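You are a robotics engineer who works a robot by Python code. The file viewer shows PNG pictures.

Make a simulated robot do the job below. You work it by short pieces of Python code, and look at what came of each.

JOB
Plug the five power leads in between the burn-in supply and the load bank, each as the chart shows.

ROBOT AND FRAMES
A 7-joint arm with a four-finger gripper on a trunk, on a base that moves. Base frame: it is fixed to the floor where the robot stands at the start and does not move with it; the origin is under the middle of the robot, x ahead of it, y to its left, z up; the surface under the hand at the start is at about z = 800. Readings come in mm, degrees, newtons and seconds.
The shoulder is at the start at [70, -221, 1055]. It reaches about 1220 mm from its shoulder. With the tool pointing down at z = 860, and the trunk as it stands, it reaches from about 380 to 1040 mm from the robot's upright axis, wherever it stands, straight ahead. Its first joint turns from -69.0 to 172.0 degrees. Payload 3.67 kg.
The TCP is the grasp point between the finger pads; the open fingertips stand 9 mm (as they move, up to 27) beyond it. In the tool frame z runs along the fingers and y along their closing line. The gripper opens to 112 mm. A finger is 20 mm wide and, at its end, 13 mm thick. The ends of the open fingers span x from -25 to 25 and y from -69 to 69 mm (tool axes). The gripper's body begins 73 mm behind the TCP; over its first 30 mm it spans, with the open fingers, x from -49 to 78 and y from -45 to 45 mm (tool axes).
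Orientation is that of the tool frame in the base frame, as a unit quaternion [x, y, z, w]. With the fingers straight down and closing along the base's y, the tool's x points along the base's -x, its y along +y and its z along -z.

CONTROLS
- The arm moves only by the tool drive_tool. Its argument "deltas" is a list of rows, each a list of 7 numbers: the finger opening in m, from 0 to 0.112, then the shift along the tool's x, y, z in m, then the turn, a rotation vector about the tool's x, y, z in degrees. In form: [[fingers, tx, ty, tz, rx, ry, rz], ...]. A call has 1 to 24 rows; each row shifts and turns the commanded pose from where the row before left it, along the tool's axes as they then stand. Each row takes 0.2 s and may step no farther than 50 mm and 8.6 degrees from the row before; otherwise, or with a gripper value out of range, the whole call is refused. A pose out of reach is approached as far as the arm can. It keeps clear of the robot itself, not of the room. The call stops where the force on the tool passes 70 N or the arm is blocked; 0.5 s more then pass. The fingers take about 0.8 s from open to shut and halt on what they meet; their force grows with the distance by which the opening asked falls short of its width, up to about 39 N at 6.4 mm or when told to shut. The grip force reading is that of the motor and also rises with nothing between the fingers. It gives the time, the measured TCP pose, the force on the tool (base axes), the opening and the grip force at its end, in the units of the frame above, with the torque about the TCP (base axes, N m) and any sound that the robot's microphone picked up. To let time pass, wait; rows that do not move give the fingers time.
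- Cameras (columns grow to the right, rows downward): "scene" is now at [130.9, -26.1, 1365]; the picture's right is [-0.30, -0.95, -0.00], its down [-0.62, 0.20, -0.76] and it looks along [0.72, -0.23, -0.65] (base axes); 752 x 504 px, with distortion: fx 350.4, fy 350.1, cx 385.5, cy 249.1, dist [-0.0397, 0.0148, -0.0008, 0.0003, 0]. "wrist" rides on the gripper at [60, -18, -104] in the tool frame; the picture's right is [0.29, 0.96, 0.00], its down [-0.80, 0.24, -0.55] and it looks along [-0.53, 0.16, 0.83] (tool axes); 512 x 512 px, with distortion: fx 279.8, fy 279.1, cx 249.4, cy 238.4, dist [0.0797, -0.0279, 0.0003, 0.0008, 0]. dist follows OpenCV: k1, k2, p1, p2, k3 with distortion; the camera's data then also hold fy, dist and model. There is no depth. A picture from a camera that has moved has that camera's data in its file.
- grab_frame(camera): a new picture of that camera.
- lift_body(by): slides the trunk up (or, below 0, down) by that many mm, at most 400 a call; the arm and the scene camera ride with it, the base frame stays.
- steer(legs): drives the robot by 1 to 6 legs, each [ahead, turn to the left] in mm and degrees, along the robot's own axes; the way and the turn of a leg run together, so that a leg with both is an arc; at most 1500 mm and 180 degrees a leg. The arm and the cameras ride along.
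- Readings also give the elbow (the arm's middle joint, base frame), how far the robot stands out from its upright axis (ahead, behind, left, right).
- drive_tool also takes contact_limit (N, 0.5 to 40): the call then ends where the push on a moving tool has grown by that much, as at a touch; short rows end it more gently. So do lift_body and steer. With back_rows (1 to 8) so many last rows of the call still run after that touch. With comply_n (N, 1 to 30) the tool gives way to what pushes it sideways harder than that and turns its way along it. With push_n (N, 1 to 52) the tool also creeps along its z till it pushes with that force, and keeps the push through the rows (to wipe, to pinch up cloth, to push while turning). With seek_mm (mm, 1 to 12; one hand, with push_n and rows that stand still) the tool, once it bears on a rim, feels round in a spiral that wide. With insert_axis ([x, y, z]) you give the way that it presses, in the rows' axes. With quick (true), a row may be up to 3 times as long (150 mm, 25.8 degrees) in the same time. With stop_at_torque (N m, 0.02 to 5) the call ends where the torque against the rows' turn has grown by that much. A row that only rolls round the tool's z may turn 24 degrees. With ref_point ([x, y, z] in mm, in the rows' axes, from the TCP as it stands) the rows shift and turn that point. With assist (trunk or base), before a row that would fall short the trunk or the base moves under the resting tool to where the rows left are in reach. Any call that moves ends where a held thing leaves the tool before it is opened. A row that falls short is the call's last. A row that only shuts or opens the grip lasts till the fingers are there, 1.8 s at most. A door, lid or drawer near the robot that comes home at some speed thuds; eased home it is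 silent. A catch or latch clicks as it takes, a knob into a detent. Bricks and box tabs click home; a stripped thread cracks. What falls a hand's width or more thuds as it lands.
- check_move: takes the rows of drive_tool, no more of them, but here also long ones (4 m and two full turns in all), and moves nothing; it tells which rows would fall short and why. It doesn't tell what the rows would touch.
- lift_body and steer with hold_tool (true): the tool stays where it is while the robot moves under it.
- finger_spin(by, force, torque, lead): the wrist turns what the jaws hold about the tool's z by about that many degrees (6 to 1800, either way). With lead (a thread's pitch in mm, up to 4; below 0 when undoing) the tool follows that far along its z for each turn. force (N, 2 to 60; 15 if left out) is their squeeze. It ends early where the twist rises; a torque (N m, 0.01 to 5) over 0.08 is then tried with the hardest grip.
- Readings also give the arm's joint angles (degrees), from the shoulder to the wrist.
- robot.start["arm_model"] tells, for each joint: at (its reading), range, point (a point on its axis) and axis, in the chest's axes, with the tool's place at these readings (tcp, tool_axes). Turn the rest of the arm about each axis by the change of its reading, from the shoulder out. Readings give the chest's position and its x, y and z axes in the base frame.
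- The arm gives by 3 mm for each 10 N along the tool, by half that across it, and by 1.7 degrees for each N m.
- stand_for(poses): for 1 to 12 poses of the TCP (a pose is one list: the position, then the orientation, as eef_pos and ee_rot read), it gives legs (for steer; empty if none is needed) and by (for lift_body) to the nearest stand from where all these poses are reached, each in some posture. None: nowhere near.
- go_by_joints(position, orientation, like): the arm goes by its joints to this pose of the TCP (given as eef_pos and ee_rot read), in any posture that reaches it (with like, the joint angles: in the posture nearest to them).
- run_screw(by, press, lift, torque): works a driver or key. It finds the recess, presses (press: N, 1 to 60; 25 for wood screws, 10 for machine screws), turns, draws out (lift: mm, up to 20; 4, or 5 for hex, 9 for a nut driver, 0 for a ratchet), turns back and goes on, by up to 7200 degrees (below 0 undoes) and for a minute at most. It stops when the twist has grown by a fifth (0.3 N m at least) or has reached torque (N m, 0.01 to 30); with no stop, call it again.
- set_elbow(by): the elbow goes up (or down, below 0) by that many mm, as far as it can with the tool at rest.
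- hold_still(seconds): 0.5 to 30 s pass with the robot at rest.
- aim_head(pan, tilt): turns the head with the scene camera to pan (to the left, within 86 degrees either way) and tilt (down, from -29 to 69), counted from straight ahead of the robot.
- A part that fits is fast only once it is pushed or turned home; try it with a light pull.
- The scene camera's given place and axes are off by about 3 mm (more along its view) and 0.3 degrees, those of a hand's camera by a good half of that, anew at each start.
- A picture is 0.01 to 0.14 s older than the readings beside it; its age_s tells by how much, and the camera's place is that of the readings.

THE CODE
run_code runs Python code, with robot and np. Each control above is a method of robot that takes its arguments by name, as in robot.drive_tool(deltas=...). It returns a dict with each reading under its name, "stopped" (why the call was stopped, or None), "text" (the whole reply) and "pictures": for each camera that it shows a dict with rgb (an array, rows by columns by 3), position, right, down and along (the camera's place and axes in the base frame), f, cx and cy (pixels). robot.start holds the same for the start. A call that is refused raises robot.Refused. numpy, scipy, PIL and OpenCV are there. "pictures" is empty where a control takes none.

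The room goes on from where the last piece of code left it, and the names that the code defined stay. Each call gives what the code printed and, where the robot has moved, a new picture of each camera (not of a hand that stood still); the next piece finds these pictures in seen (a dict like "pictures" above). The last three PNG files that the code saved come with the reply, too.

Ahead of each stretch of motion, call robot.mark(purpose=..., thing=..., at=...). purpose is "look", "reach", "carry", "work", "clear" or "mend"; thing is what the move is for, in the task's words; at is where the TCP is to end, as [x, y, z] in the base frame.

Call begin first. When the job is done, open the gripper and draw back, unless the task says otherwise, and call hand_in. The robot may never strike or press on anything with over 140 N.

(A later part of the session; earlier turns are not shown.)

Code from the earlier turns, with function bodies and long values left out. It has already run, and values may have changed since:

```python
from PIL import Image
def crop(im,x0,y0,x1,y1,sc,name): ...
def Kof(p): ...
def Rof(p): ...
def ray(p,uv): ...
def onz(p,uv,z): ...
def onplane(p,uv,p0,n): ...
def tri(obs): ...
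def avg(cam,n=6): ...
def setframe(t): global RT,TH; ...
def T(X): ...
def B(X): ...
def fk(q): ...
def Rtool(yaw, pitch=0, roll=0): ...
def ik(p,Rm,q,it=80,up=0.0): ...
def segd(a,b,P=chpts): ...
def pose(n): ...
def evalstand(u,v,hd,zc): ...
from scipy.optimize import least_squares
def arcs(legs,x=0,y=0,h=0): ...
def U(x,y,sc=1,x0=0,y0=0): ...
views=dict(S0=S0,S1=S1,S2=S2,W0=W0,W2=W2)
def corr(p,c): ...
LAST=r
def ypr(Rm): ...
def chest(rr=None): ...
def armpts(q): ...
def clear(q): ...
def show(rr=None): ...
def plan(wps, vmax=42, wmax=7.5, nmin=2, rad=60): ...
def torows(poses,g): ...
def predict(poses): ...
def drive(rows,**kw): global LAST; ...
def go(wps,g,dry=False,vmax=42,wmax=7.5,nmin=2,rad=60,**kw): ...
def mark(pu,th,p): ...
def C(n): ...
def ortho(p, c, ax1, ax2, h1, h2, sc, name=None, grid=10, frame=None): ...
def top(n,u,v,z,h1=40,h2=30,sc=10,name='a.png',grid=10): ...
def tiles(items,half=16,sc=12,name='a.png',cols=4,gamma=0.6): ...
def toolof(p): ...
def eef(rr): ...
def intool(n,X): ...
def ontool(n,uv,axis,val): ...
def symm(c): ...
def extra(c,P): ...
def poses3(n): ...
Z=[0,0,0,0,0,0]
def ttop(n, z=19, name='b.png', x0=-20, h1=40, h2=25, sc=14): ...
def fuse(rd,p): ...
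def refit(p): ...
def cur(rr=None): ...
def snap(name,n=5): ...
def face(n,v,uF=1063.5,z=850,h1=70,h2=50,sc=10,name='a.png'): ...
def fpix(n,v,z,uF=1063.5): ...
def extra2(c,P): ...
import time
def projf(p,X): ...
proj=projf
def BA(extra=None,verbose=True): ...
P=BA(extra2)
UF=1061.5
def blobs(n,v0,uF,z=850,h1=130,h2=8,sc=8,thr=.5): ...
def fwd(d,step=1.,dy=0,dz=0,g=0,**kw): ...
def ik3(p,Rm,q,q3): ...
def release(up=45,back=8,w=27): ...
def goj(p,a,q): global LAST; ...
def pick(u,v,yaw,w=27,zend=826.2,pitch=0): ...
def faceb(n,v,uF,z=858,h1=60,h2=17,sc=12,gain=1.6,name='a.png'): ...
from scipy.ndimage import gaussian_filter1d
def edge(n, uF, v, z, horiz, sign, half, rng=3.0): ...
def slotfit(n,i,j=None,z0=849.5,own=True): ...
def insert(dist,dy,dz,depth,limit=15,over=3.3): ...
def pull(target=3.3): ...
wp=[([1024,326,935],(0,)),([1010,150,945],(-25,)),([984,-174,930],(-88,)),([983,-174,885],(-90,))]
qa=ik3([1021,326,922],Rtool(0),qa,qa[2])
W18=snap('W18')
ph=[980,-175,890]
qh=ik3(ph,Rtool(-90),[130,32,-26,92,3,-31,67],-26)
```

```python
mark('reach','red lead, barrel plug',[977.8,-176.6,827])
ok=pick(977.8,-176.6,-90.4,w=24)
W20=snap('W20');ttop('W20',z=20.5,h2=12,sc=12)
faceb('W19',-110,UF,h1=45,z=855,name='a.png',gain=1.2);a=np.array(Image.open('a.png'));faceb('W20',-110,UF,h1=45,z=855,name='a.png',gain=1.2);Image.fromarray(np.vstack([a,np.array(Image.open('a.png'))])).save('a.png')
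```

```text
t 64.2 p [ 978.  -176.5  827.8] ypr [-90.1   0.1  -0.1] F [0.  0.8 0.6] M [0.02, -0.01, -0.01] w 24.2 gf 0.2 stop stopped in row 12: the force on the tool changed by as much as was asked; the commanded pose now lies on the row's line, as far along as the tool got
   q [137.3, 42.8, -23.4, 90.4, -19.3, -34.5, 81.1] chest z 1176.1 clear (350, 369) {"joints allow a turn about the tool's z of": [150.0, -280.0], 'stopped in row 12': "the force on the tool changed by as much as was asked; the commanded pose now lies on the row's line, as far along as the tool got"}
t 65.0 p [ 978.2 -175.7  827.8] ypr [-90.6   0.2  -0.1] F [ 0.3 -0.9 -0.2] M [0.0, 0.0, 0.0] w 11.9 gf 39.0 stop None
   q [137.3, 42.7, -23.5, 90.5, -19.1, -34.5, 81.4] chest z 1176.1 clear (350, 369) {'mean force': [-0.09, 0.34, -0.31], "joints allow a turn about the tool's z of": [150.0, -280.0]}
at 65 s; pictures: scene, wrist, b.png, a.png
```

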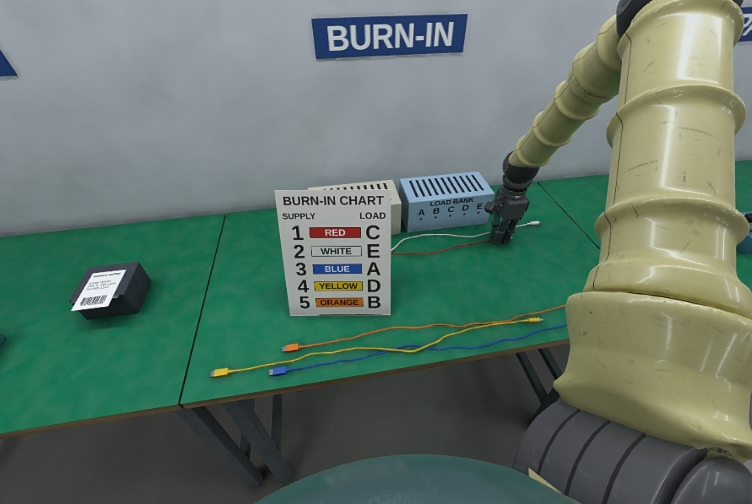

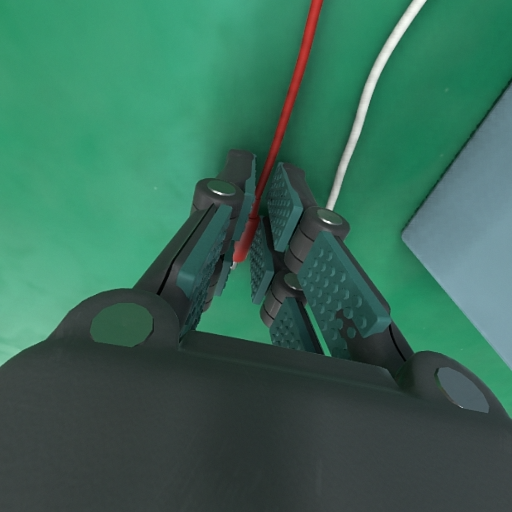

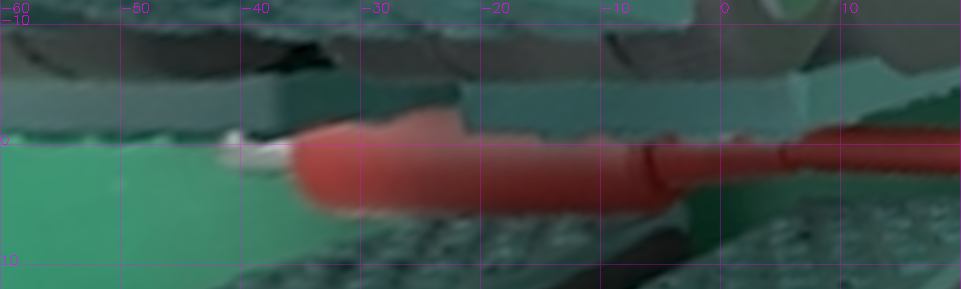

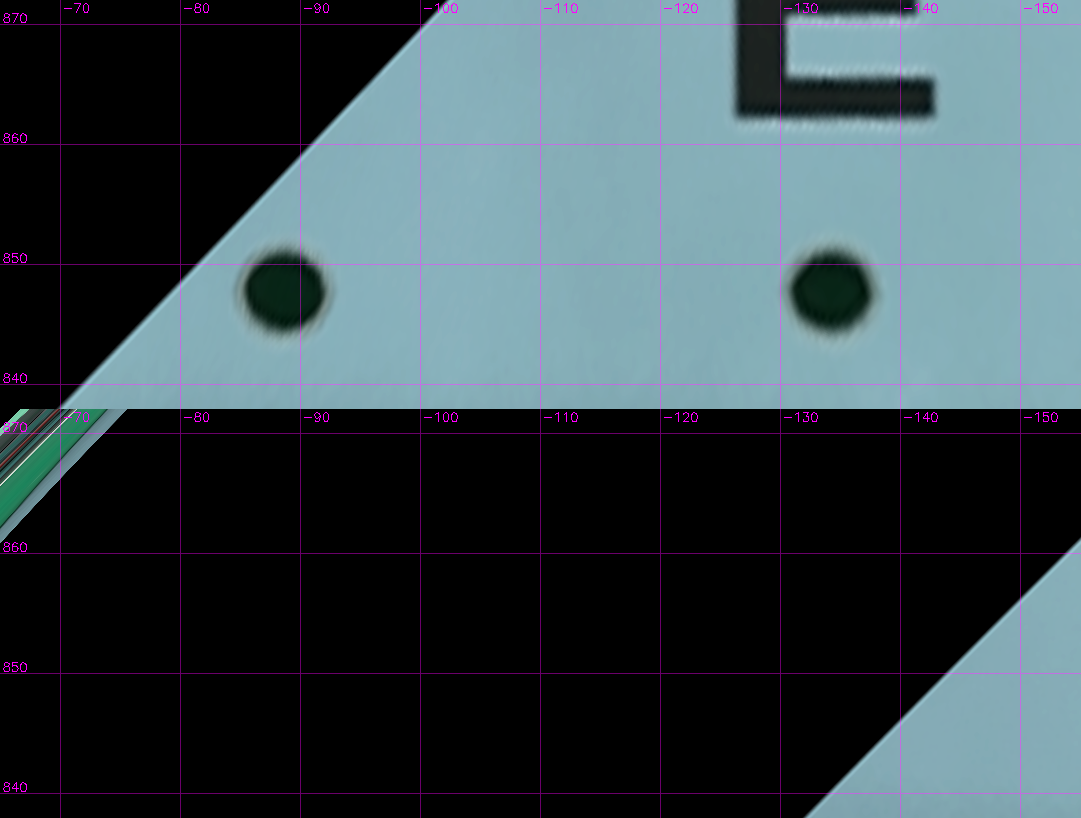

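```python
VL={k:-134.1+45.15*(4-i) for i,k in enumerate('ABCDE')}
mark('carry','red lead, barrel plug to load C',[1029,VL['C'],870.4])
wp=[([980,-170,868],(-87,)),([990,-85,876],(-28,)),([995,VL['C']-1,871],(-2,)),([1010,VL['C'],870.4],(0,))]
go(wp,0,vmax=28,rad=30)
W21=snap('W21');faceb('W21',-88,UF,gain=1.3);ttop('W21',z=21.7,h2=12,sc=12)
```

```text
t 68.4 p [1010.1  -44.6  869.9] ypr [ 0.4  0.  -0.1] F [-0.5 -0.2  0.9] M [0.0, 0.0, 0.0] w 11.9 gf 39.0 stop None
   q [139.5, 46.9, -4.6, 93.2, -46.4, -44.0, 20.2] chest z 1175.8 clear (257, 259) {"joints allow a turn about the tool's z of": [230.0, -200.0]}
at 68 s; pictures: scene, wrist, a.png, b.png
```

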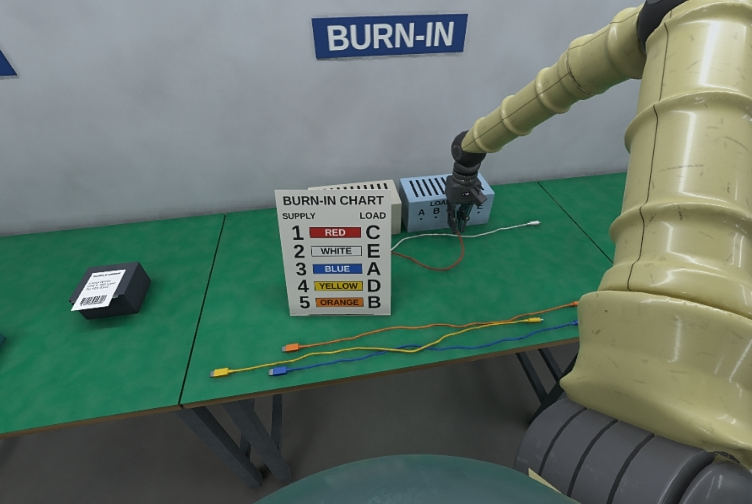

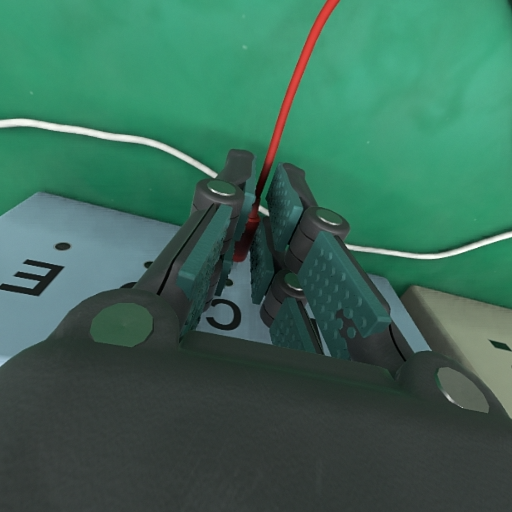

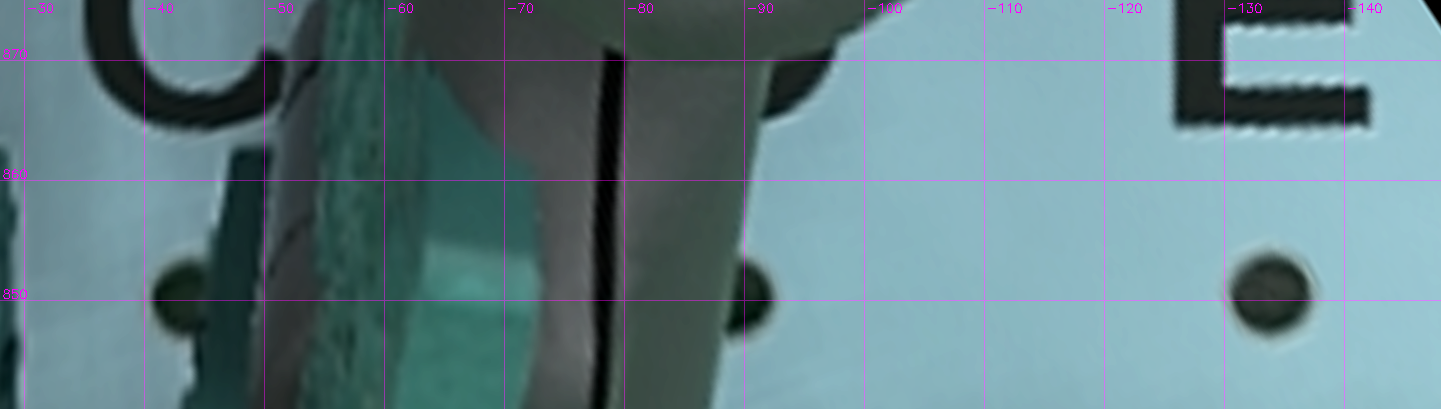

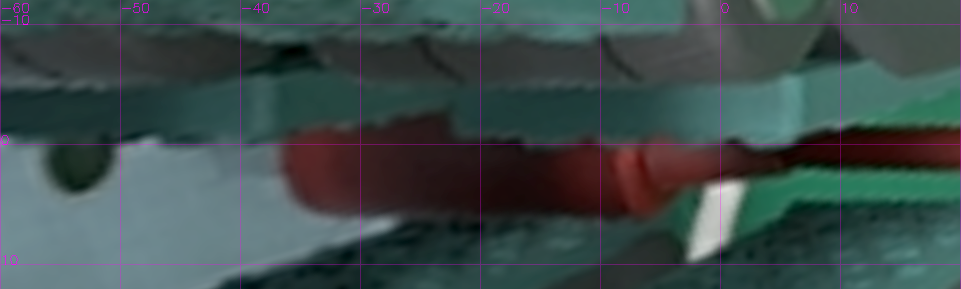

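```python
from scipy.ndimage import map_coordinates
def circ(n,v,z,a0=0,a1=360,r=None,uF=None):
    sc=20;uF=uF or UF
    for it in range(3):
        im=ortho(C(n),[uF,v,z],[0,1,0],[0,0,1],8,8,sc)[...,2].astype(float);pts=[]
        for a in np.radians(np.linspace(a0,a1,30)):
            rr=np.arange(1.2,6,.05);pr=map_coordinates(im,[(8+rr*np.sin(a))*sc,(8+rr*np.cos(a))*sc],order=1);g=gaussian_filter1d(pr,5,order=1);w=np.clip(g-g.max()*.4,0,None);ro=w@rr/w.sum();pts.append([ro*np.cos(a),ro*np.sin(a)])
        pts=np.array(pts);so=least_squares(lambda x:np.r_[np.linalg.norm(pts-x[:2],axis=1)-x[2],(x[2]-r)*100 if r else 0],[0,0,3.4],loss='soft_l1',f_scale=.15).x;v+=so[0];z+=so[1]
    return np.array([v,z,so[2]])
def holefit(n,k,j,z0=849.8):
    pt,Rt=toolof(views[n]);cam=T(C(n)['position'])
    b=circ(n,VL[j],z0);a=circ(n,VL[k],b[1],-85,85,r=b[2]);s_=(VL[k]-VL[j])/(a[0]-b[0])
    X=cam+(np.array([UF,a[0],a[1]*.7+b[1]*.3])-cam)*s_
    with np.printoptions(precision=2): print(n,'k %.4f'%s_,a,b,'hole',X,'rel',X-pt)
    return X-pt
rel=holefit('W21','C','E')
```

```text
W21 k 1.0051 [-43.99 850.07   3.3 ] [-133.84  850.48    3.3 ] hole [1062.08  -43.89  849.56] rel [ 52.02   0.71 -20.3 ]
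at 68 s; pictures: none, as the robot has not moved
```

```python
def pull(target=3.5):
    F=T(LAST['contact_force'])[0];d=(target-F)/2.9
    drive([[0,d/3000,0,0,0,0,0]]*3+[[0]+Z]*2);f=T(LAST['mean force']);print('pull',f);return f[0]
mark('work','red lead, barrel plug into load C',[1028,-44,870.9])
insert(9.2,.5,1.0,8.7)
if LAST.get('heard')=='snap':
    mark('work','red lead, light pull on the barrel plug',[1028,-44,870.9]);pull(3)
W22=snap('W22');ttop('W22',z=21.7,h2=12,sc=12)
```

```text
t 71.8 p [1026.3  -43.9  871.3] ypr [ 0.3  0.5 -0.1] F [-9.4 -0.6 -0.3] M [-0.01, 0.17, -0.01] w 11.9 gf 39.0 stop None
   q [137.5, 47.0, -2.5, 90.2, -45.5, -46.1, 19.1] chest z 1174.5 clear (263, 267) {"joints allow a turn about the tool's z of": [230.0, -200.0]}
at 72 s; pictures: scene, wrist, b.png
```

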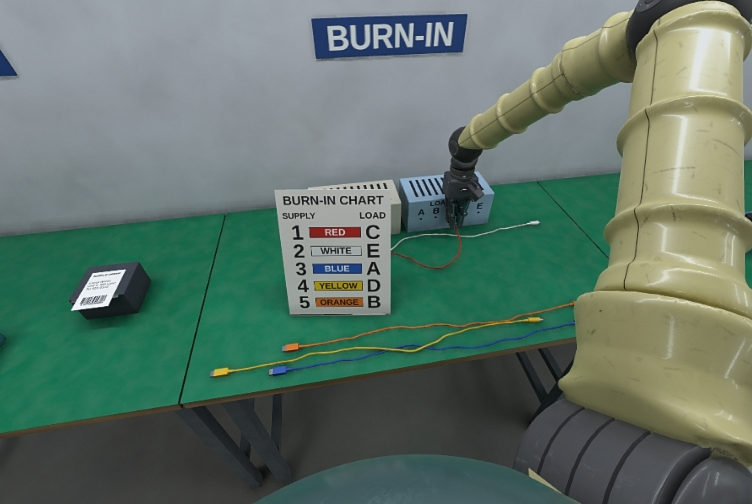

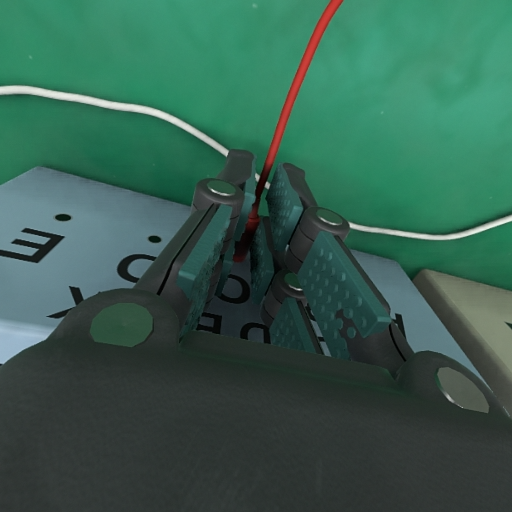

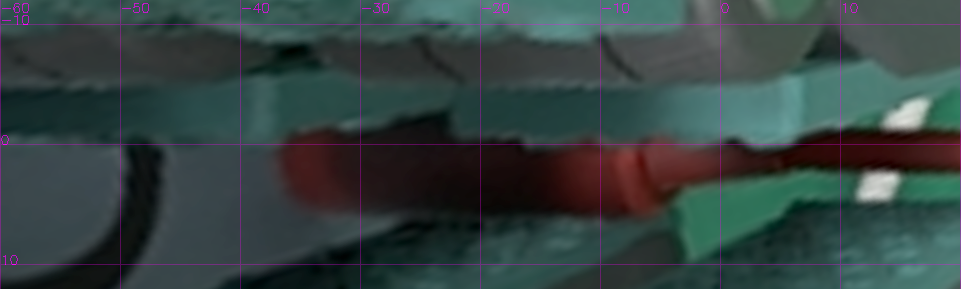

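```python
fwd(2.2,step=.75,contact_limit=9)
if LAST.get('heard')=='snap':
    mark('work','red lead, light pull on the barrel plug',[1028,-44,870.9]);pull(3)
W23=snap('W23');ttop('W23',z=21.7,h2=12,sc=12)
S23=snap('S23');top('S23',1030,-305,806.5,50,25,8)
```

```text
t 72.7 p [1027.4  -44.4  871.7] ypr [ 0.2  0.5 -0.2] F [-9.8 -0.7  0.2] M [-0.03, 0.18, -0.06] w 11.9 gf 38.6 stop None
   q [137.2, 46.9, -2.3, 89.8, -45.4, -46.3, 19.0] chest z 1174.5 clear (264, 268) {"joints allow a turn about the tool's z of": [230.0, -200.0], 'heard': 'snap'}
t 73.7 p [1027.9  -44.4  871.5] ypr [ 0.3  0.  -0.1] F [ 0.7 -1.4 -0.8] M [-0.03, -0.01, -0.08] w 11.9 gf 38.6 stop None
   q [137.6, 46.9, -2.6, 90.2, -45.6, -45.6, 19.2] chest z 1174.3 clear (265, 269) {'mean force': [0.14, -1.53, -0.43], "joints allow a turn about the tool's z of": [230.0, -200.0]}
pull [ 0.7 -1.4 -0.4]
at 74 s; pictures: scene, wrist, b.png, a.png
```

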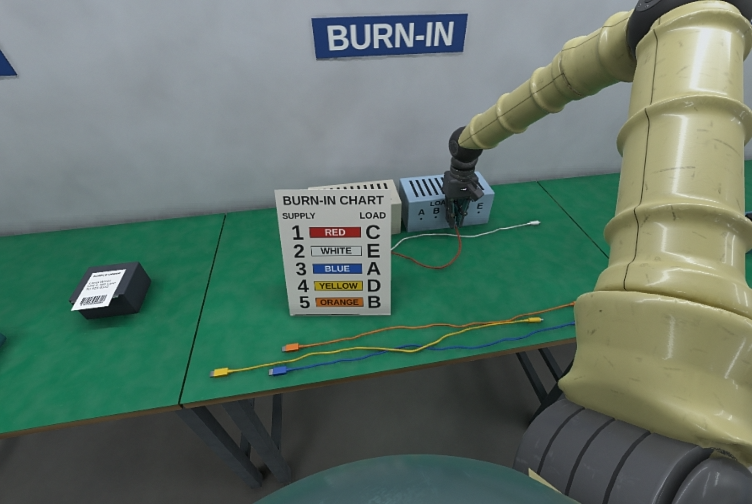

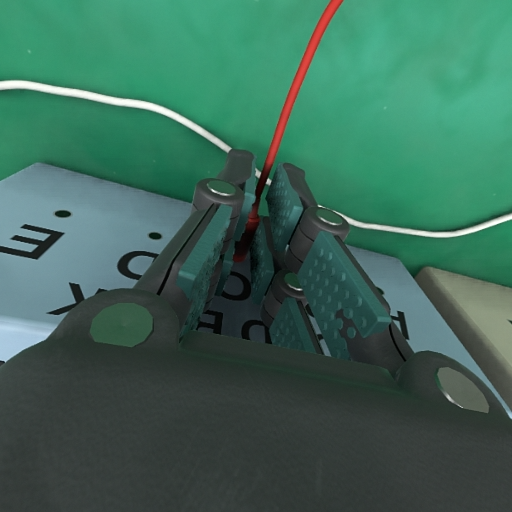

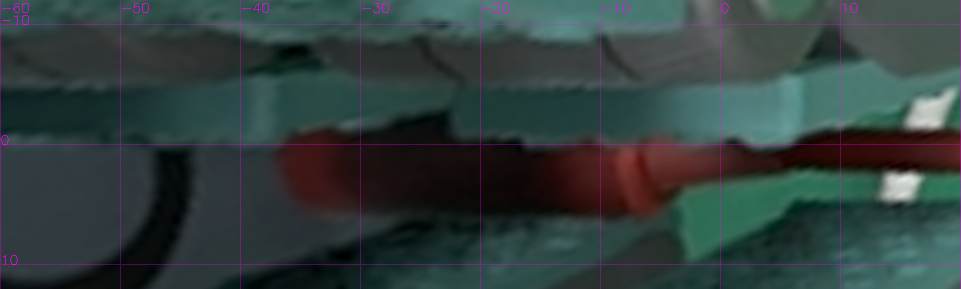

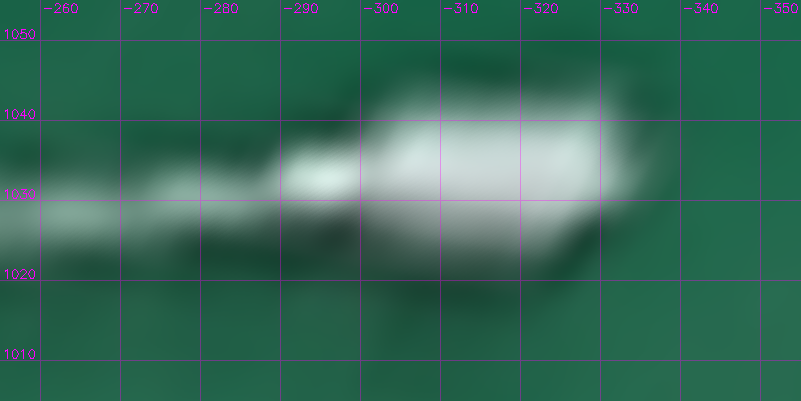

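```python
drive([[0,.001,0,0,0,0,0]]+[[0]+Z]*2);print(T(LAST['mean force']))
def leave(wps,w=24,w2=None,dry=False,**kw):
    # open, rise off the plug and flow on to the next place
    p,Rm=cur();a=ypr(Rm);ps=plan([(p+[-3,0,62],(a[0],))]+wps,rad=32,**kw)
    rows=[[w/1000]+Z]+torows(ps,lambda i,n:w if i<4 or not w2 else w2)
    if dry: predict(ps);print(robot.check_move(deltas=rows[:24])['text']);return
    return drive(rows)
if T(LAST['mean force'])[0]>2:
    mark('reach','white lead, barrel plug',[1029,-300,827])
    leave([([1005,-170,935],(-45,)),([1027,-297,915],(-86,)),([1029,-299.5,885],(-88,))])
    W24=snap('W24');top('W24',1030,-310,806.5,35,18,13)
```

```text
t 74.4 p [1027.6  -44.4  871.4] ypr [ 0.2 -0.1 -0.1] F [ 4.5 -2.9 -0.3] M [0.02, -0.04, -0.05] w 11.9 gf 39.1 stop None
   q [137.7, 46.9, -2.7, 90.4, -45.7, -45.4, 19.4] chest z 1174.3 clear (264, 268) {'mean force': [3.05, -3.87, -0.82], "joints allow a turn about the tool's z of": [230.0, -200.0]}
[ 4.3 -2.4 -0.8]
t 80.0 p [1026.  -293.5  888.7] ypr [-88.2  -0.2   0.1] F [0.  0.2 0.9] M [-0.01, 0.02, 0.01] w 24.7 gf 0.0 stop None
   q [140.9, 47.8, -25.3, 76.3, -20.7, -47.5, 72.8] chest z 1176.1 clear (459, 493) {"joints allow a turn about the tool's z of": [140.0, -260.0]}
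at 80 s; pictures: scene, wrist, a.png
```

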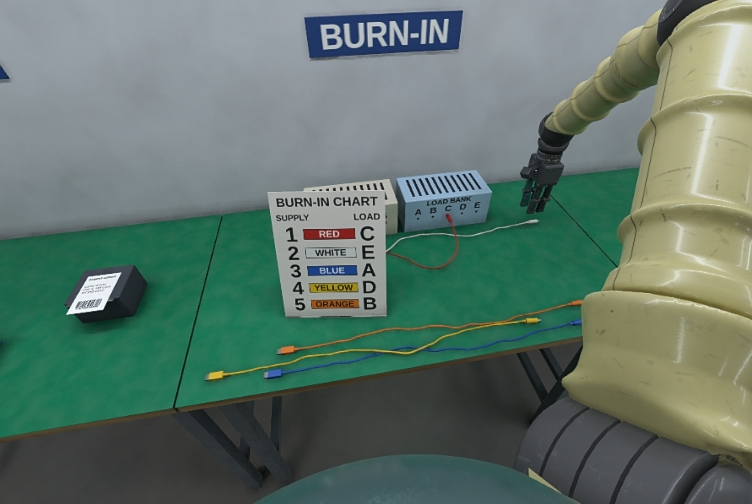

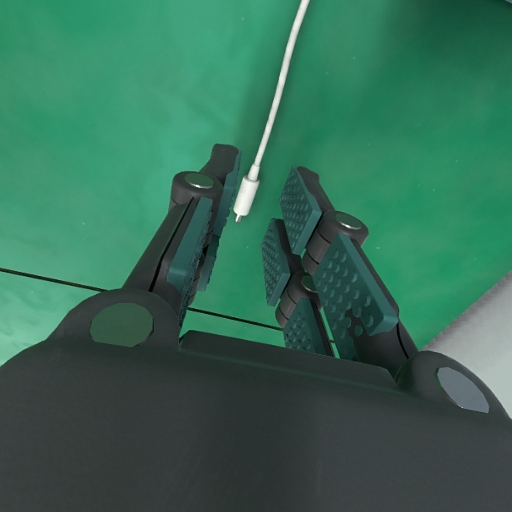

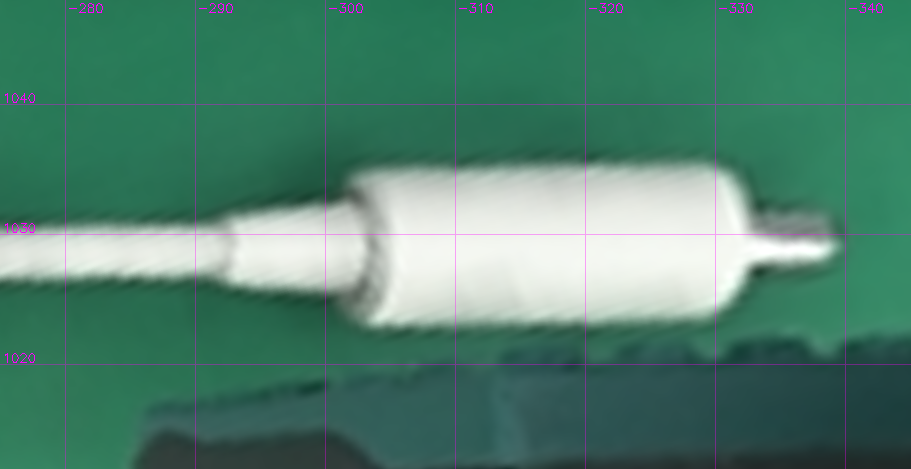

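```python
print(LAST['text']);S24=snap('S24');poses3('W24')
for n in ('S23','S24'): print(views[n]['position'],np.round(views[n]['along'],4).tolist(),np.round(views[n]['right'],4).tolist(),proj(C(n),[P['chTL'],P['chBR'],P['A'],P['yU']]).ravel())
```

```text
time: 80.0
eef_pos: [835.9, -662.8, 888.4]
ee_rot: [0.822, 0.569, -0.001, 0.002]
contact_force: [0.1, 0.2, 0.9]
ft_torque: [0.0, 0.02, 0.01]
grip_width: 24.7
gripper_force: 0.0
joint angles: [140.9, 47.8, -25.3, 76.3, -20.7, -47.5, 72.8]
elbow: [545.2, -401.4, 1419.2]
joints allow a turn about the tool's z of: [140.0, -260.0]
trunk travel left (down, up): [-622.0, 218.0]
robot x, y, heading: [249.9, 220.6, -0.7]
stands out: [672.0, 280.0, 300.0, 942.0]
chest position: [247.2, 204.3, 1176.1]
chest axes: [[0.9999, -0.0149, -0.0003], [0.0149, 0.9998, 0.0131], [0.0001, -0.0131, 0.9999]]
head pan, tilt: [-31.9, 42.1]
W24 cam [1025.97 -293.5   888.67] [-88.18  -0.16   0.06] eef [1025.65 -293.38  888.4 ] [-88.17  -0.22   0.12] fk [1025.47 -293.91  889.19] [-88.21  -0.18  -0.01] chest [ 150.45  283.21 1176.1 ]
[ 368.9  173.1 1482.6] [0.6243, -0.4008, -0.6705] [-0.5407, -0.8412, -0.0006] [274.5 190.1 389.9 314.3 420.8 218.8 221.1 371.9]
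[ 368.5  155.1 1484. ] [0.6244, -0.3928, -0.6751] [-0.5409, -0.841, -0.0109] [268.2 192.  386.4 315.6 418.  218.7 216.7 374.8]
at 80 s; pictures: none, as the robot has not moved
```

```python
print(toolof(dict(W24,**W24['raw']))[0])
for i in range(3):
    pw=robot.grab_frame(camera='wrist')['pictures']['wrist'];ps_=robot.grab_frame(camera='scene')['pictures']['scene'];print(toolof(pw)[0],ps_['position'],round(ps_['right'][2],4));time.sleep(.3)
W25=snap('W25');print(np.abs(W25['rgb'].astype(int)-W24['rgb']).mean());top('W25',1030,-310,806.5,35,18,13)
```

```text
[1028.7 -293.   888.7]
[1028.7 -293.   888.7] [ 368.5  155.1 1484. ] -0.0109
[1028.7 -293.   888.7] [ 368.5  155.1 1484. ] -0.0109
[1028.7 -293.   888.7] [ 368.5  155.1 1484. ] -0.0109
4.4988149007161455
at 80 s; pictures: a.png
```

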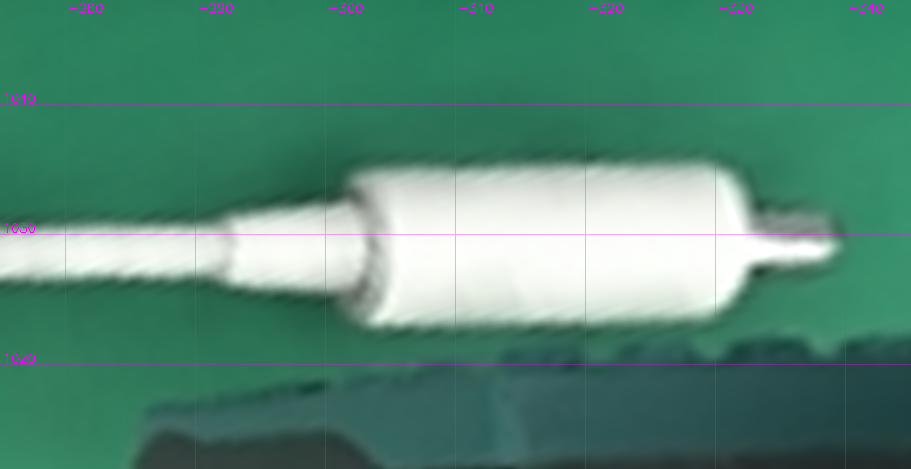

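```python
def pick2(u,v,yaw,w=27,zend=826.2):
    ps=plan([([u,v,841],(yaw,)),([u,v,831],(yaw,))],vmax=6,rad=4)+[(np.array([u,v,z]),Rtool(yaw)) for z in np.linspace(831,zend,5)[1:]]
    drive(torows(ps,w),contact_limit=3)
    p=cur()[0]
    if p[2]>829.3 or np.hypot(p[0]-u,p[1]-v)>2.6: print('off');return False
    drive([[0.0]+Z]*2);return True
mark('reach','white lead, barrel plug',[1028.9,-299.2,827])
go([([1028.5,-298,850],(-88.6,))],24.7,vmax=14)
ok=pick2(1028.9,-299.2,-88.6,w=24.7)
W26=snap('W26');ttop('W26',z=21.7,h2=12,sc=12);print(LAST['chest axes'])
```

```text
t 82.2 p [1029.2 -300.9  850.6] ypr [-88.2  -0.    0. ] F [-0.9  0.3  0. ] M [-0.0, 0.01, 0.02] w 24.7 gf 0.0 stop None
   q [137.3, 49.7, -23.0, 74.8, -21.4, -45.8, 72.9] chest z 1176.0 clear (457, 501) {"joints allow a turn about the tool's z of": [140.0, -260.0]}
t 85.0 p [1029.7 -299.2  828.8] ypr [-88.8   0.   -0.1] F [-0.4 -0.9  0.2] M [-0.03, 0.01, -0.01] w 24.7 gf 0.1 stop stopped in row 10: the force on the tool changed by as much as was asked; the commanded pose now lies on the row's line, as far along as the tool got
   q [133.9, 50.8, -21.1, 73.2, -20.6, -45.2, 72.5] chest z 1175.9 clear (448, 501) {"joints allow a turn about the tool's z of": [140.0, -260.0], 'stopped in row 10': "the force on the tool changed by as much as was asked; the commanded pose now lies on the row's line, as far along as the tool got"}
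t 86.4 p [1030.3 -300.5  828. ] ypr [-88.8  -0.   -0.1] F [ 0.1 -0.5  1.6] M [-0.06, 0.04, -0.03] w 12.0 gf 38.9 stop None
   q [133.4, 51.0, -20.8, 72.5, -20.5, -45.4, 72.3] chest z 1175.6 clear (448, 503) {'mean force': [0.18, 0.27, 0.59], "joints allow a turn about the tool's z of": [140.0, -260.0]}
[[0.9999, -0.0148, -0.0002], [0.0149, 0.9998, 0.009], [0.0001, -0.009, 1.0]]
at 86 s; pictures: scene, wrist, b.png
```

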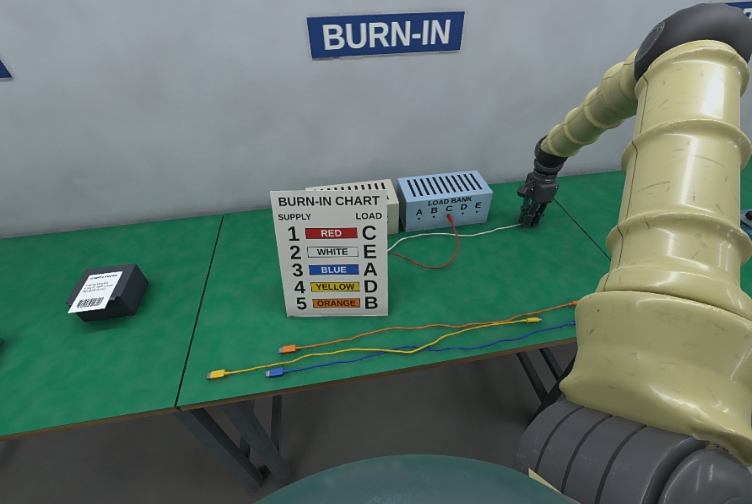

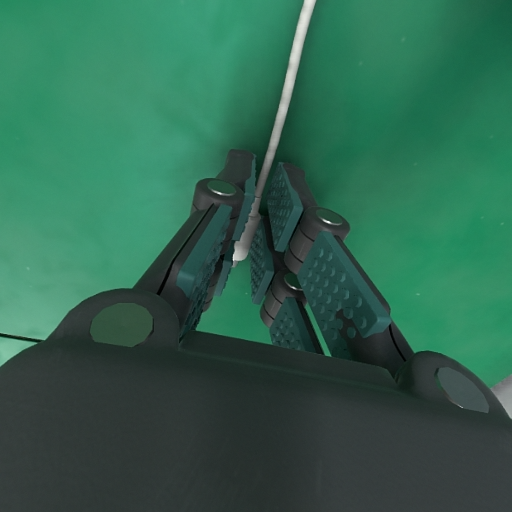

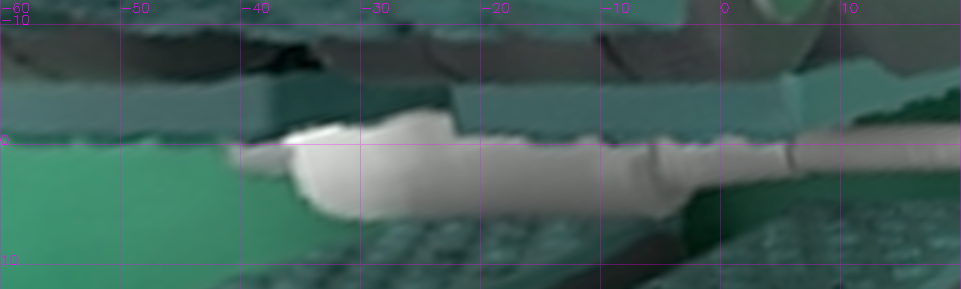

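```python
mark('carry','white lead, barrel plug to load E',[1029,VL['E'],871])
wp=[([1018,-290,875],(-85,)),([985,-180,880],(-28,)),([988,VL['E']-1,872],(-2,)),([1008,VL['E']-.3,871],(0,))]
go(wp,0,vmax=28,rad=30);print(LAST['chest axes'])
W27=snap('W27');faceb('W27',-130,UF,gain=1.3,z=850,h1=50,h2=52,sc=9);ttop('W27',z=21.7,h2=12,sc=12)
```

```text
t 90.0 p [1008.2 -134.7  867.3] ypr [-0.4 -0.1  0.1] F [-0.1 -0.  -0.4] M [0.01, -0.02, 0.0] w 12.0 gf 38.7 stop None
   q [143.6, 52.6, -9.4, 89.8, -47.5, -46.3, 13.9] chest z 1174.8 clear (336, 338) {"joints allow a turn about the tool's z of": [230.0, -190.0]}
[[0.9999, -0.015, -0.0002], [0.015, 0.9999, 0.0032], [0.0002, -0.0032, 1.0]]
at 90 s; pictures: scene, wrist, a.png, b.png
```

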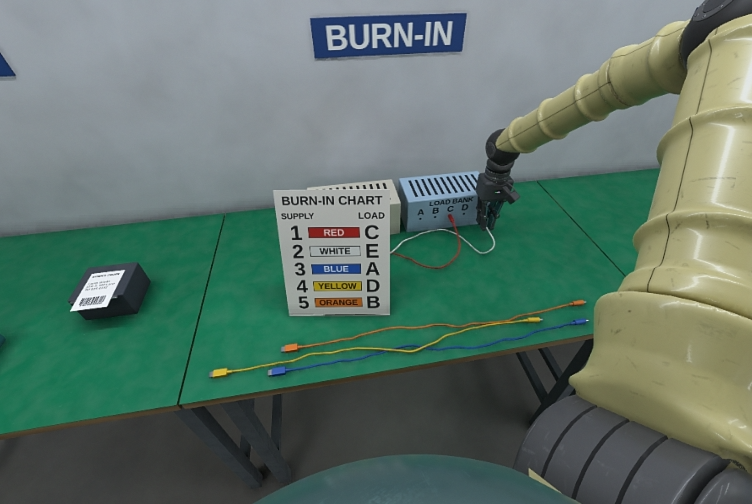

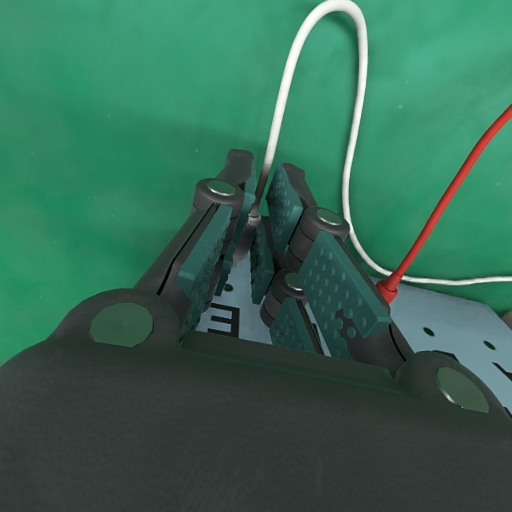

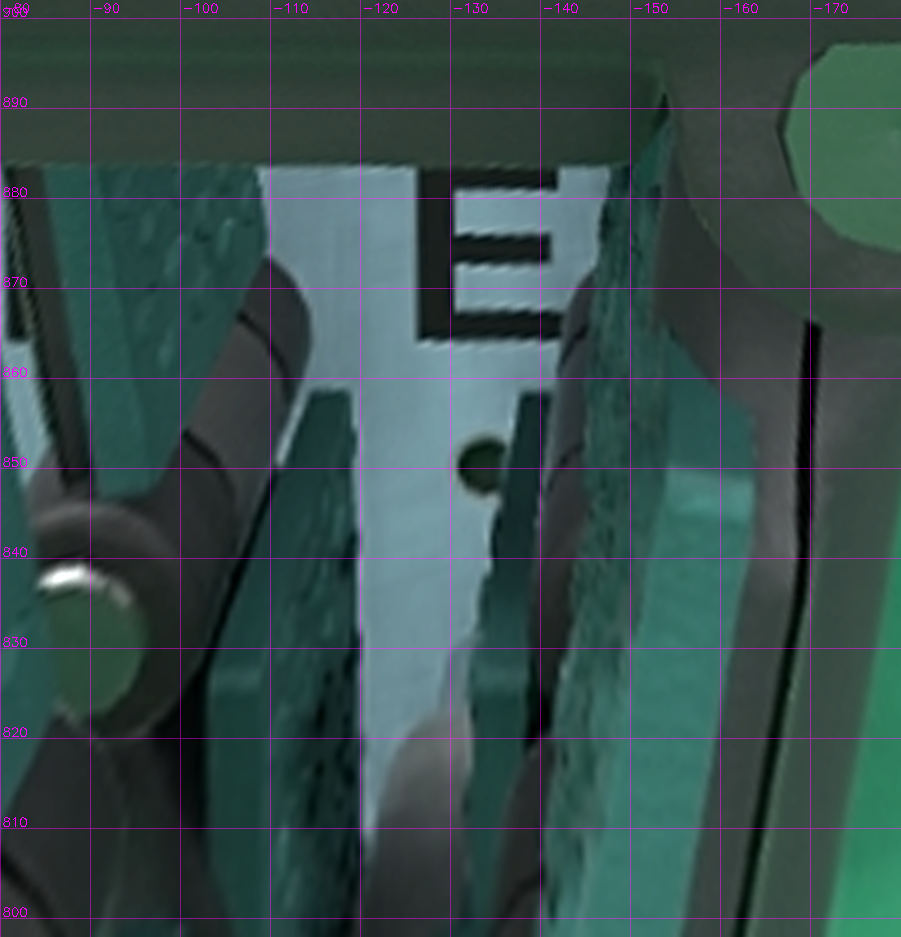

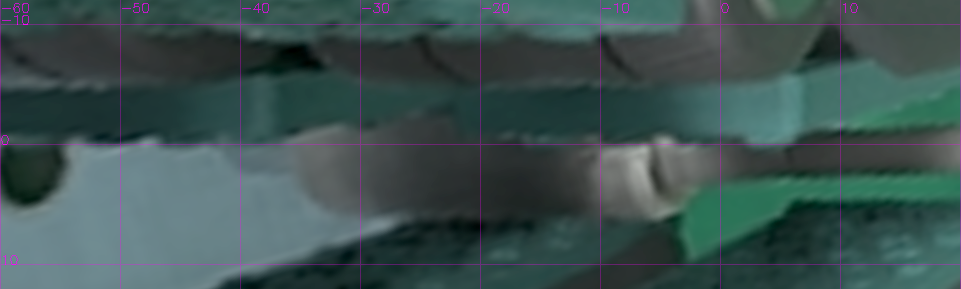

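```python
rel=holefit('W27','E','B')
go([([1016.5,VL['E'],871.0],(0,))],0,vmax=4);print(LAST['chest axes'])
W28=snap('W28');rel=holefit('W28','E','B');rel=holefit('W28','E','A');faceb('W28',-130,UF,gain=1.5,z=855,h1=20,h2=20,sc=14);ttop('W28',z=21.7,h2=12,sc=12)
```

```text
W27 k 1.0030 [-134.16  850.17    3.32] [  0.88 849.95   3.32] hole [1061.85 -134.1   849.74] rel [ 53.64   0.65 -17.55]
t 92.0 p [1016.  -134.9  871.7] ypr [0.1 0.  0.1] F [ 0.7 -0.8  0.6] M [-0.03, 0.03, 0.03] w 12.0 gf 38.9 stop None
   q [142.7, 52.8, -8.3, 88.0, -46.7, -47.5, 12.5] chest z 1173.4 clear (339, 342) {"joints allow a turn about the tool's z of": [230.0, -190.0]}
[[0.9999, -0.0149, -0.0003], [0.0149, 0.9999, 0.0011], [0.0003, -0.0011, 1.0]]
W28 k 0.9916 [-134.85  848.77    3.35] [  1.75 848.37   3.35] hole [1060.6  -135.02  849.72] rel [ 44.55  -0.16 -22.  ]
W28 k 0.9913 [-134.83  848.77    3.34] [ 47.36 848.19   3.34] hole [1060.56 -135.01  849.72] rel [ 44.52  -0.15 -22.01]
at 92 s; pictures: scene, wrist, a.png, b.png
```

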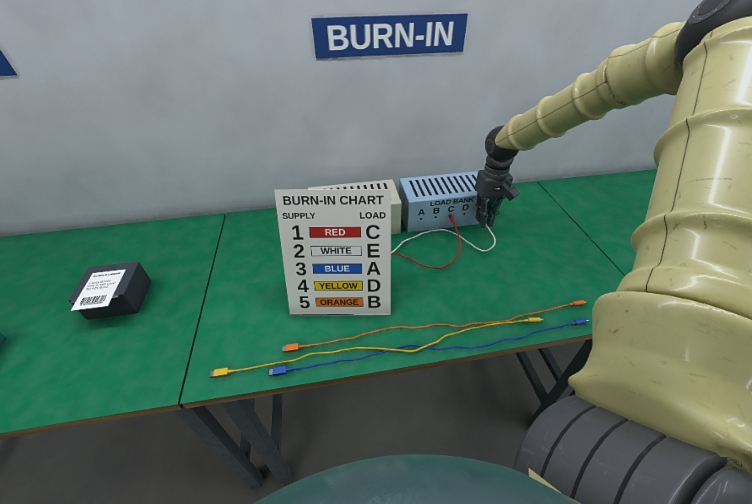

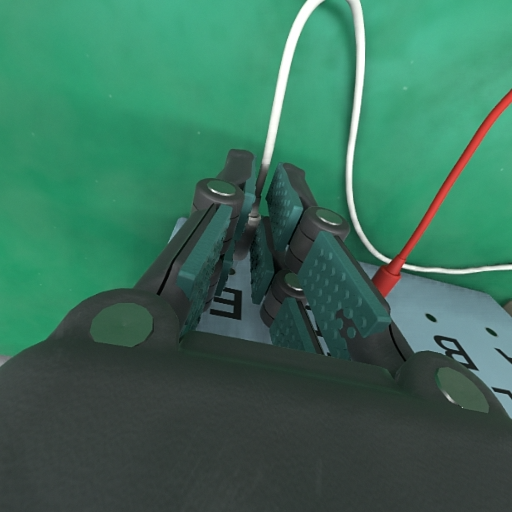

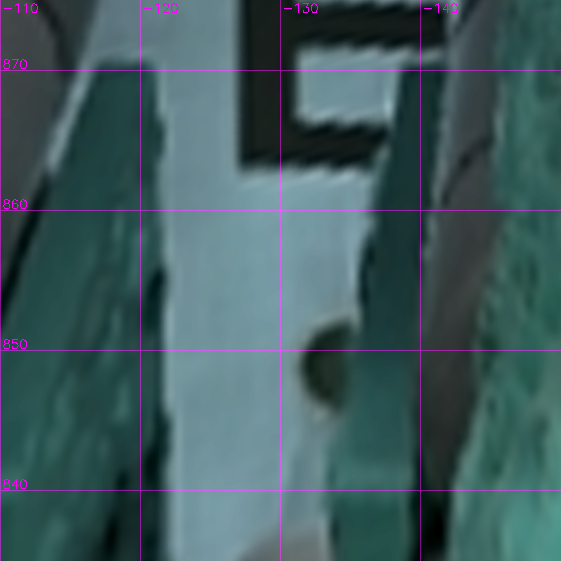

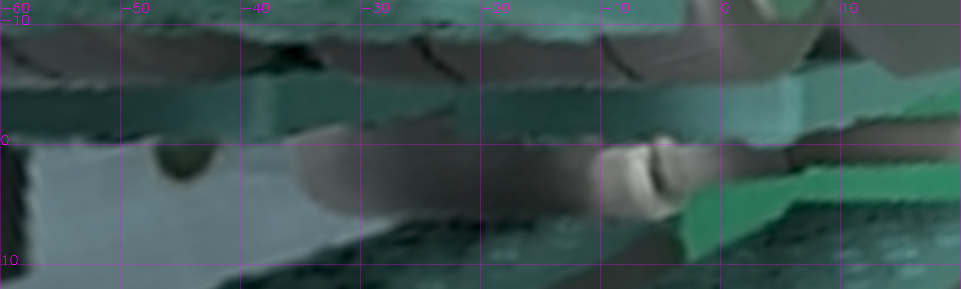

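```python
def pull(target=3.3,k=2.4):
    F=T(LAST['contact_force'])[0];d=(target-F)/k
    drive([[0,d/3000,0,0,0,0,0]]*3+[[0]+Z]*2);f=T(LAST['mean force']);print('pull',f);return f[0]
mark('work','white lead, barrel plug into load E',[1029,-135,871])
insert(3.9,-.2,-.7,8.7,over=5.2)
if LAST.get('heard')=='snap':
    mark('work','white lead, light pull on the barrel plug',[1029,-135,871]);pull(2.7,2.5)
W29=snap('W29');ttop('W29',z=21.7,h2=12,sc=12);print(LAST['chest axes'])
```

```text
t 95.6 p [1029.6 -135.1  873.1] ypr [ 0.2  0.4 -0. ] F [-15.1   0.1   1.3] M [-0.01, 0.21, -0.03] w 12.0 gf 38.7 stop None
   q [140.2, 52.5, -6.2, 85.2, -45.6, -49.1, 11.2] chest z 1174.3 clear (342, 347) {"joints allow a turn about the tool's z of": [230.0, -190.0], 'heard': 'snap'}
t 96.7 p [1029.4 -135.4  872. ] ypr [ 0.5 -0.2  0. ] F [ 5.8  0.2 -0.5] M [0.01, -0.08, -0.02] w 12.0 gf 38.0 stop None
   q [141.2, 52.8, -6.7, 86.2, -46.7, -48.3, 11.8] chest z 1173.0 clear (342, 347) {'mean force': [5.18, -1.73, -0.54], "joints allow a turn about the tool's z of": [230.0, -190.0]}
pull [ 5.4  0.4 -0.5]
[[0.9999, -0.0143, -0.0007], [0.0143, 0.9999, 0.0022], [0.0007, -0.0022, 1.0]]
at 97 s; pictures: scene, wrist, b.png
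```

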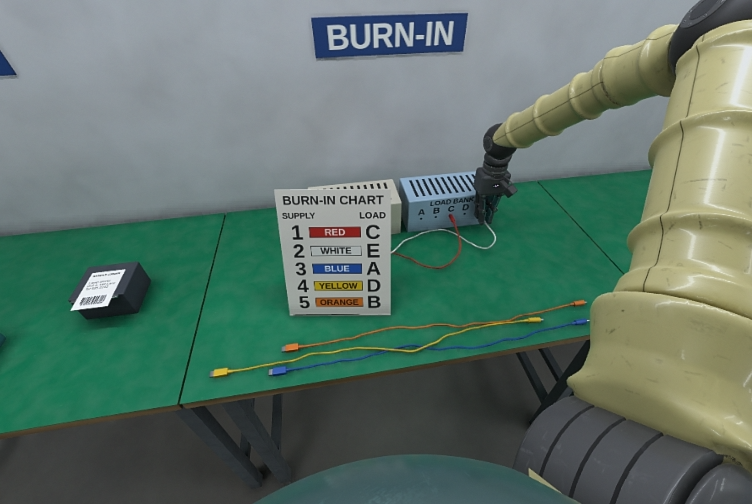

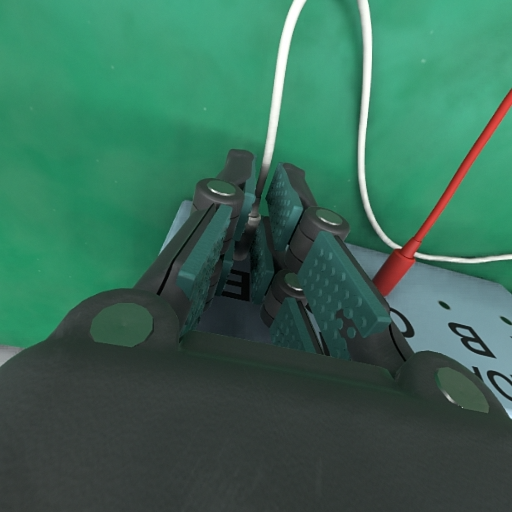

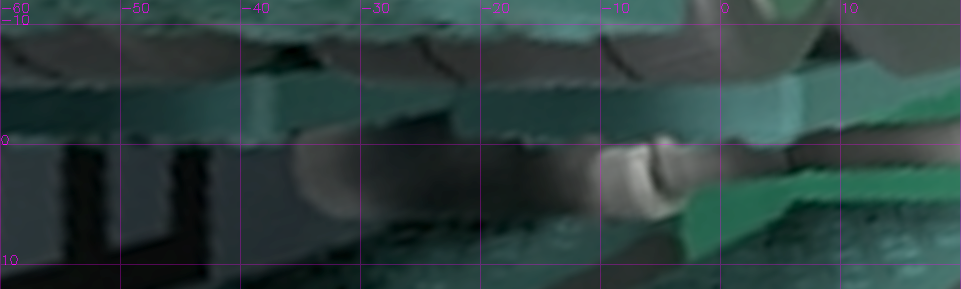

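```python
def trace(wps,lead=True):
    p,Rm=cur();a=ypr(Rm);ps=plan(([(p+[-3,0,62],(a[0],))] if lead else [])+wps,rad=60);c,Rc=chest();q=LAST['joint angles']
    for i,(p,Rm) in enumerate(ps):
        q,e=ik(Rc.T@(p-c),Rc.T@Rm,q)
        if i%3==2 or i==len(ps)-1: print(p,q,round(e,1),clear(q))
    return q
wp=[([790,0,1030],(25,)),([740,260,1030],(60,)),([690,545,960],(88,)),([685,551,885],(90,))]
trace(wp);leave(wp,dry=True,vmax=48)
top('S2',700,150,804,450,70,1.7,grid=50)
```

```text
[ 994.7 -117.2  945.6] [153.1  50.6 -11.9  93.5 -47.8 -51.8  11.8] 0.0 (327, 317)
[893.5 -59.3 987.9] [166.8  46.2 -18.5 111.2 -51.8 -49.2  11.7] 0.0 (267, 236)
[ 798.6    9.  1025.3] [169.   27.1 -24.2 125.8 -33.6 -36.7  -7. ] 0.0 (245, 180)
[ 765.5  127.3 1030. ] [166.6  22.8 -11.1 131.5 -34.7 -35.   -7.9] 0.0 (205, 100)
[ 742.3  249.1 1027.6] [161.1  18.2   4.1 132.1 -34.5 -34.3  -8.9] 0.0 (217, 114)
[ 720.9  368.7 1003.3] [153.3  11.1  17.  128.8 -33.9 -32.3  -8.7] 0.0 (230, 143)
[700.1 487.5 974.1] [145.7   3.1  27.2 121.8 -33.8 -32.6  -9.8] 0.0 (252, 176)
[685.9 549.9 898.7] [137.4  -4.6  28.8 116.8 -36.4 -27.7 -10.1] 0.0 (264, 194)
[685. 551. 885.] [136.3  -5.5  28.2 116.6 -36.9 -26.5  -9.9] 0.0 (261, 192)
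pred q [136.5  -5.9  28.  116.6 -36.  -26.2 -10.7] min clear fore,hand,cam [204  94 160] rows 22
every row is in reach
at 97 s; pictures: scene, wrist, a.png
```

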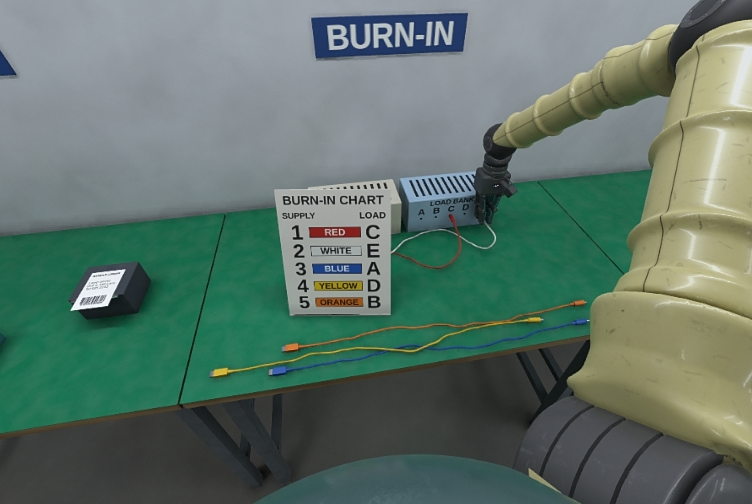

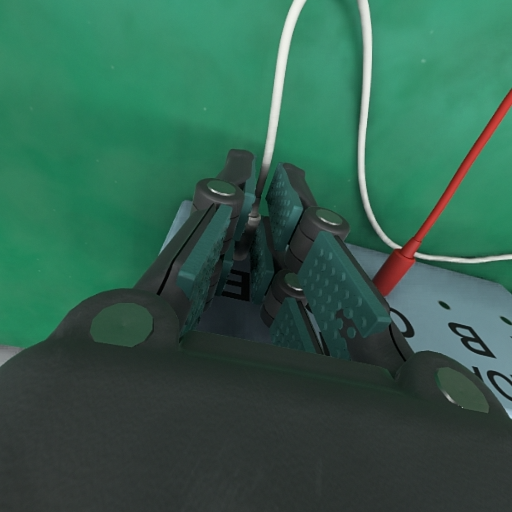

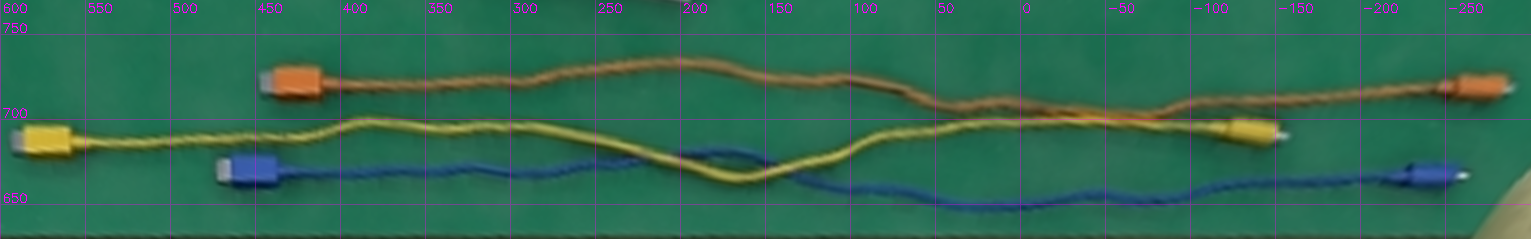

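```python
wp=[([900,-195,950],(-38,)),([725,-252,925],(-84,)),([716,-253,885],(-86,))]
trace(wp);leave(wp,dry=True,vmax=45)
```

```text
[ 997.2 -149.2  935.5] [152.5  50.8 -14.6  91.2 -45.2 -50.8  19.5] 0.0 (355, 348)
[ 924.2 -183.   945.8] [162.   47.  -28.2 100.2 -41.4 -45.   36.8] 0.0 (372, 363)
[ 844.8 -213.   942.1] [167.4  42.2 -40.3 108.8 -36.2 -37.6  51.5] 0.0 (398, 391)
[ 760.9 -240.3  929.3] [169.4  37.9 -51.2 116.6 -28.7 -29.3  62.3] 0.0 (437, 430)
[ 716. -253.  885.] [167.   39.4 -55.8 119.9 -26.  -21.8  68.1] 0.0 (458, 451)
pred q [167.   39.4 -55.8 119.9 -25.9 -21.7  68. ] min clear fore,hand,cam [345 347 341] rows 15
every row is in reach
at 97 s; pictures: scene, wrist
```

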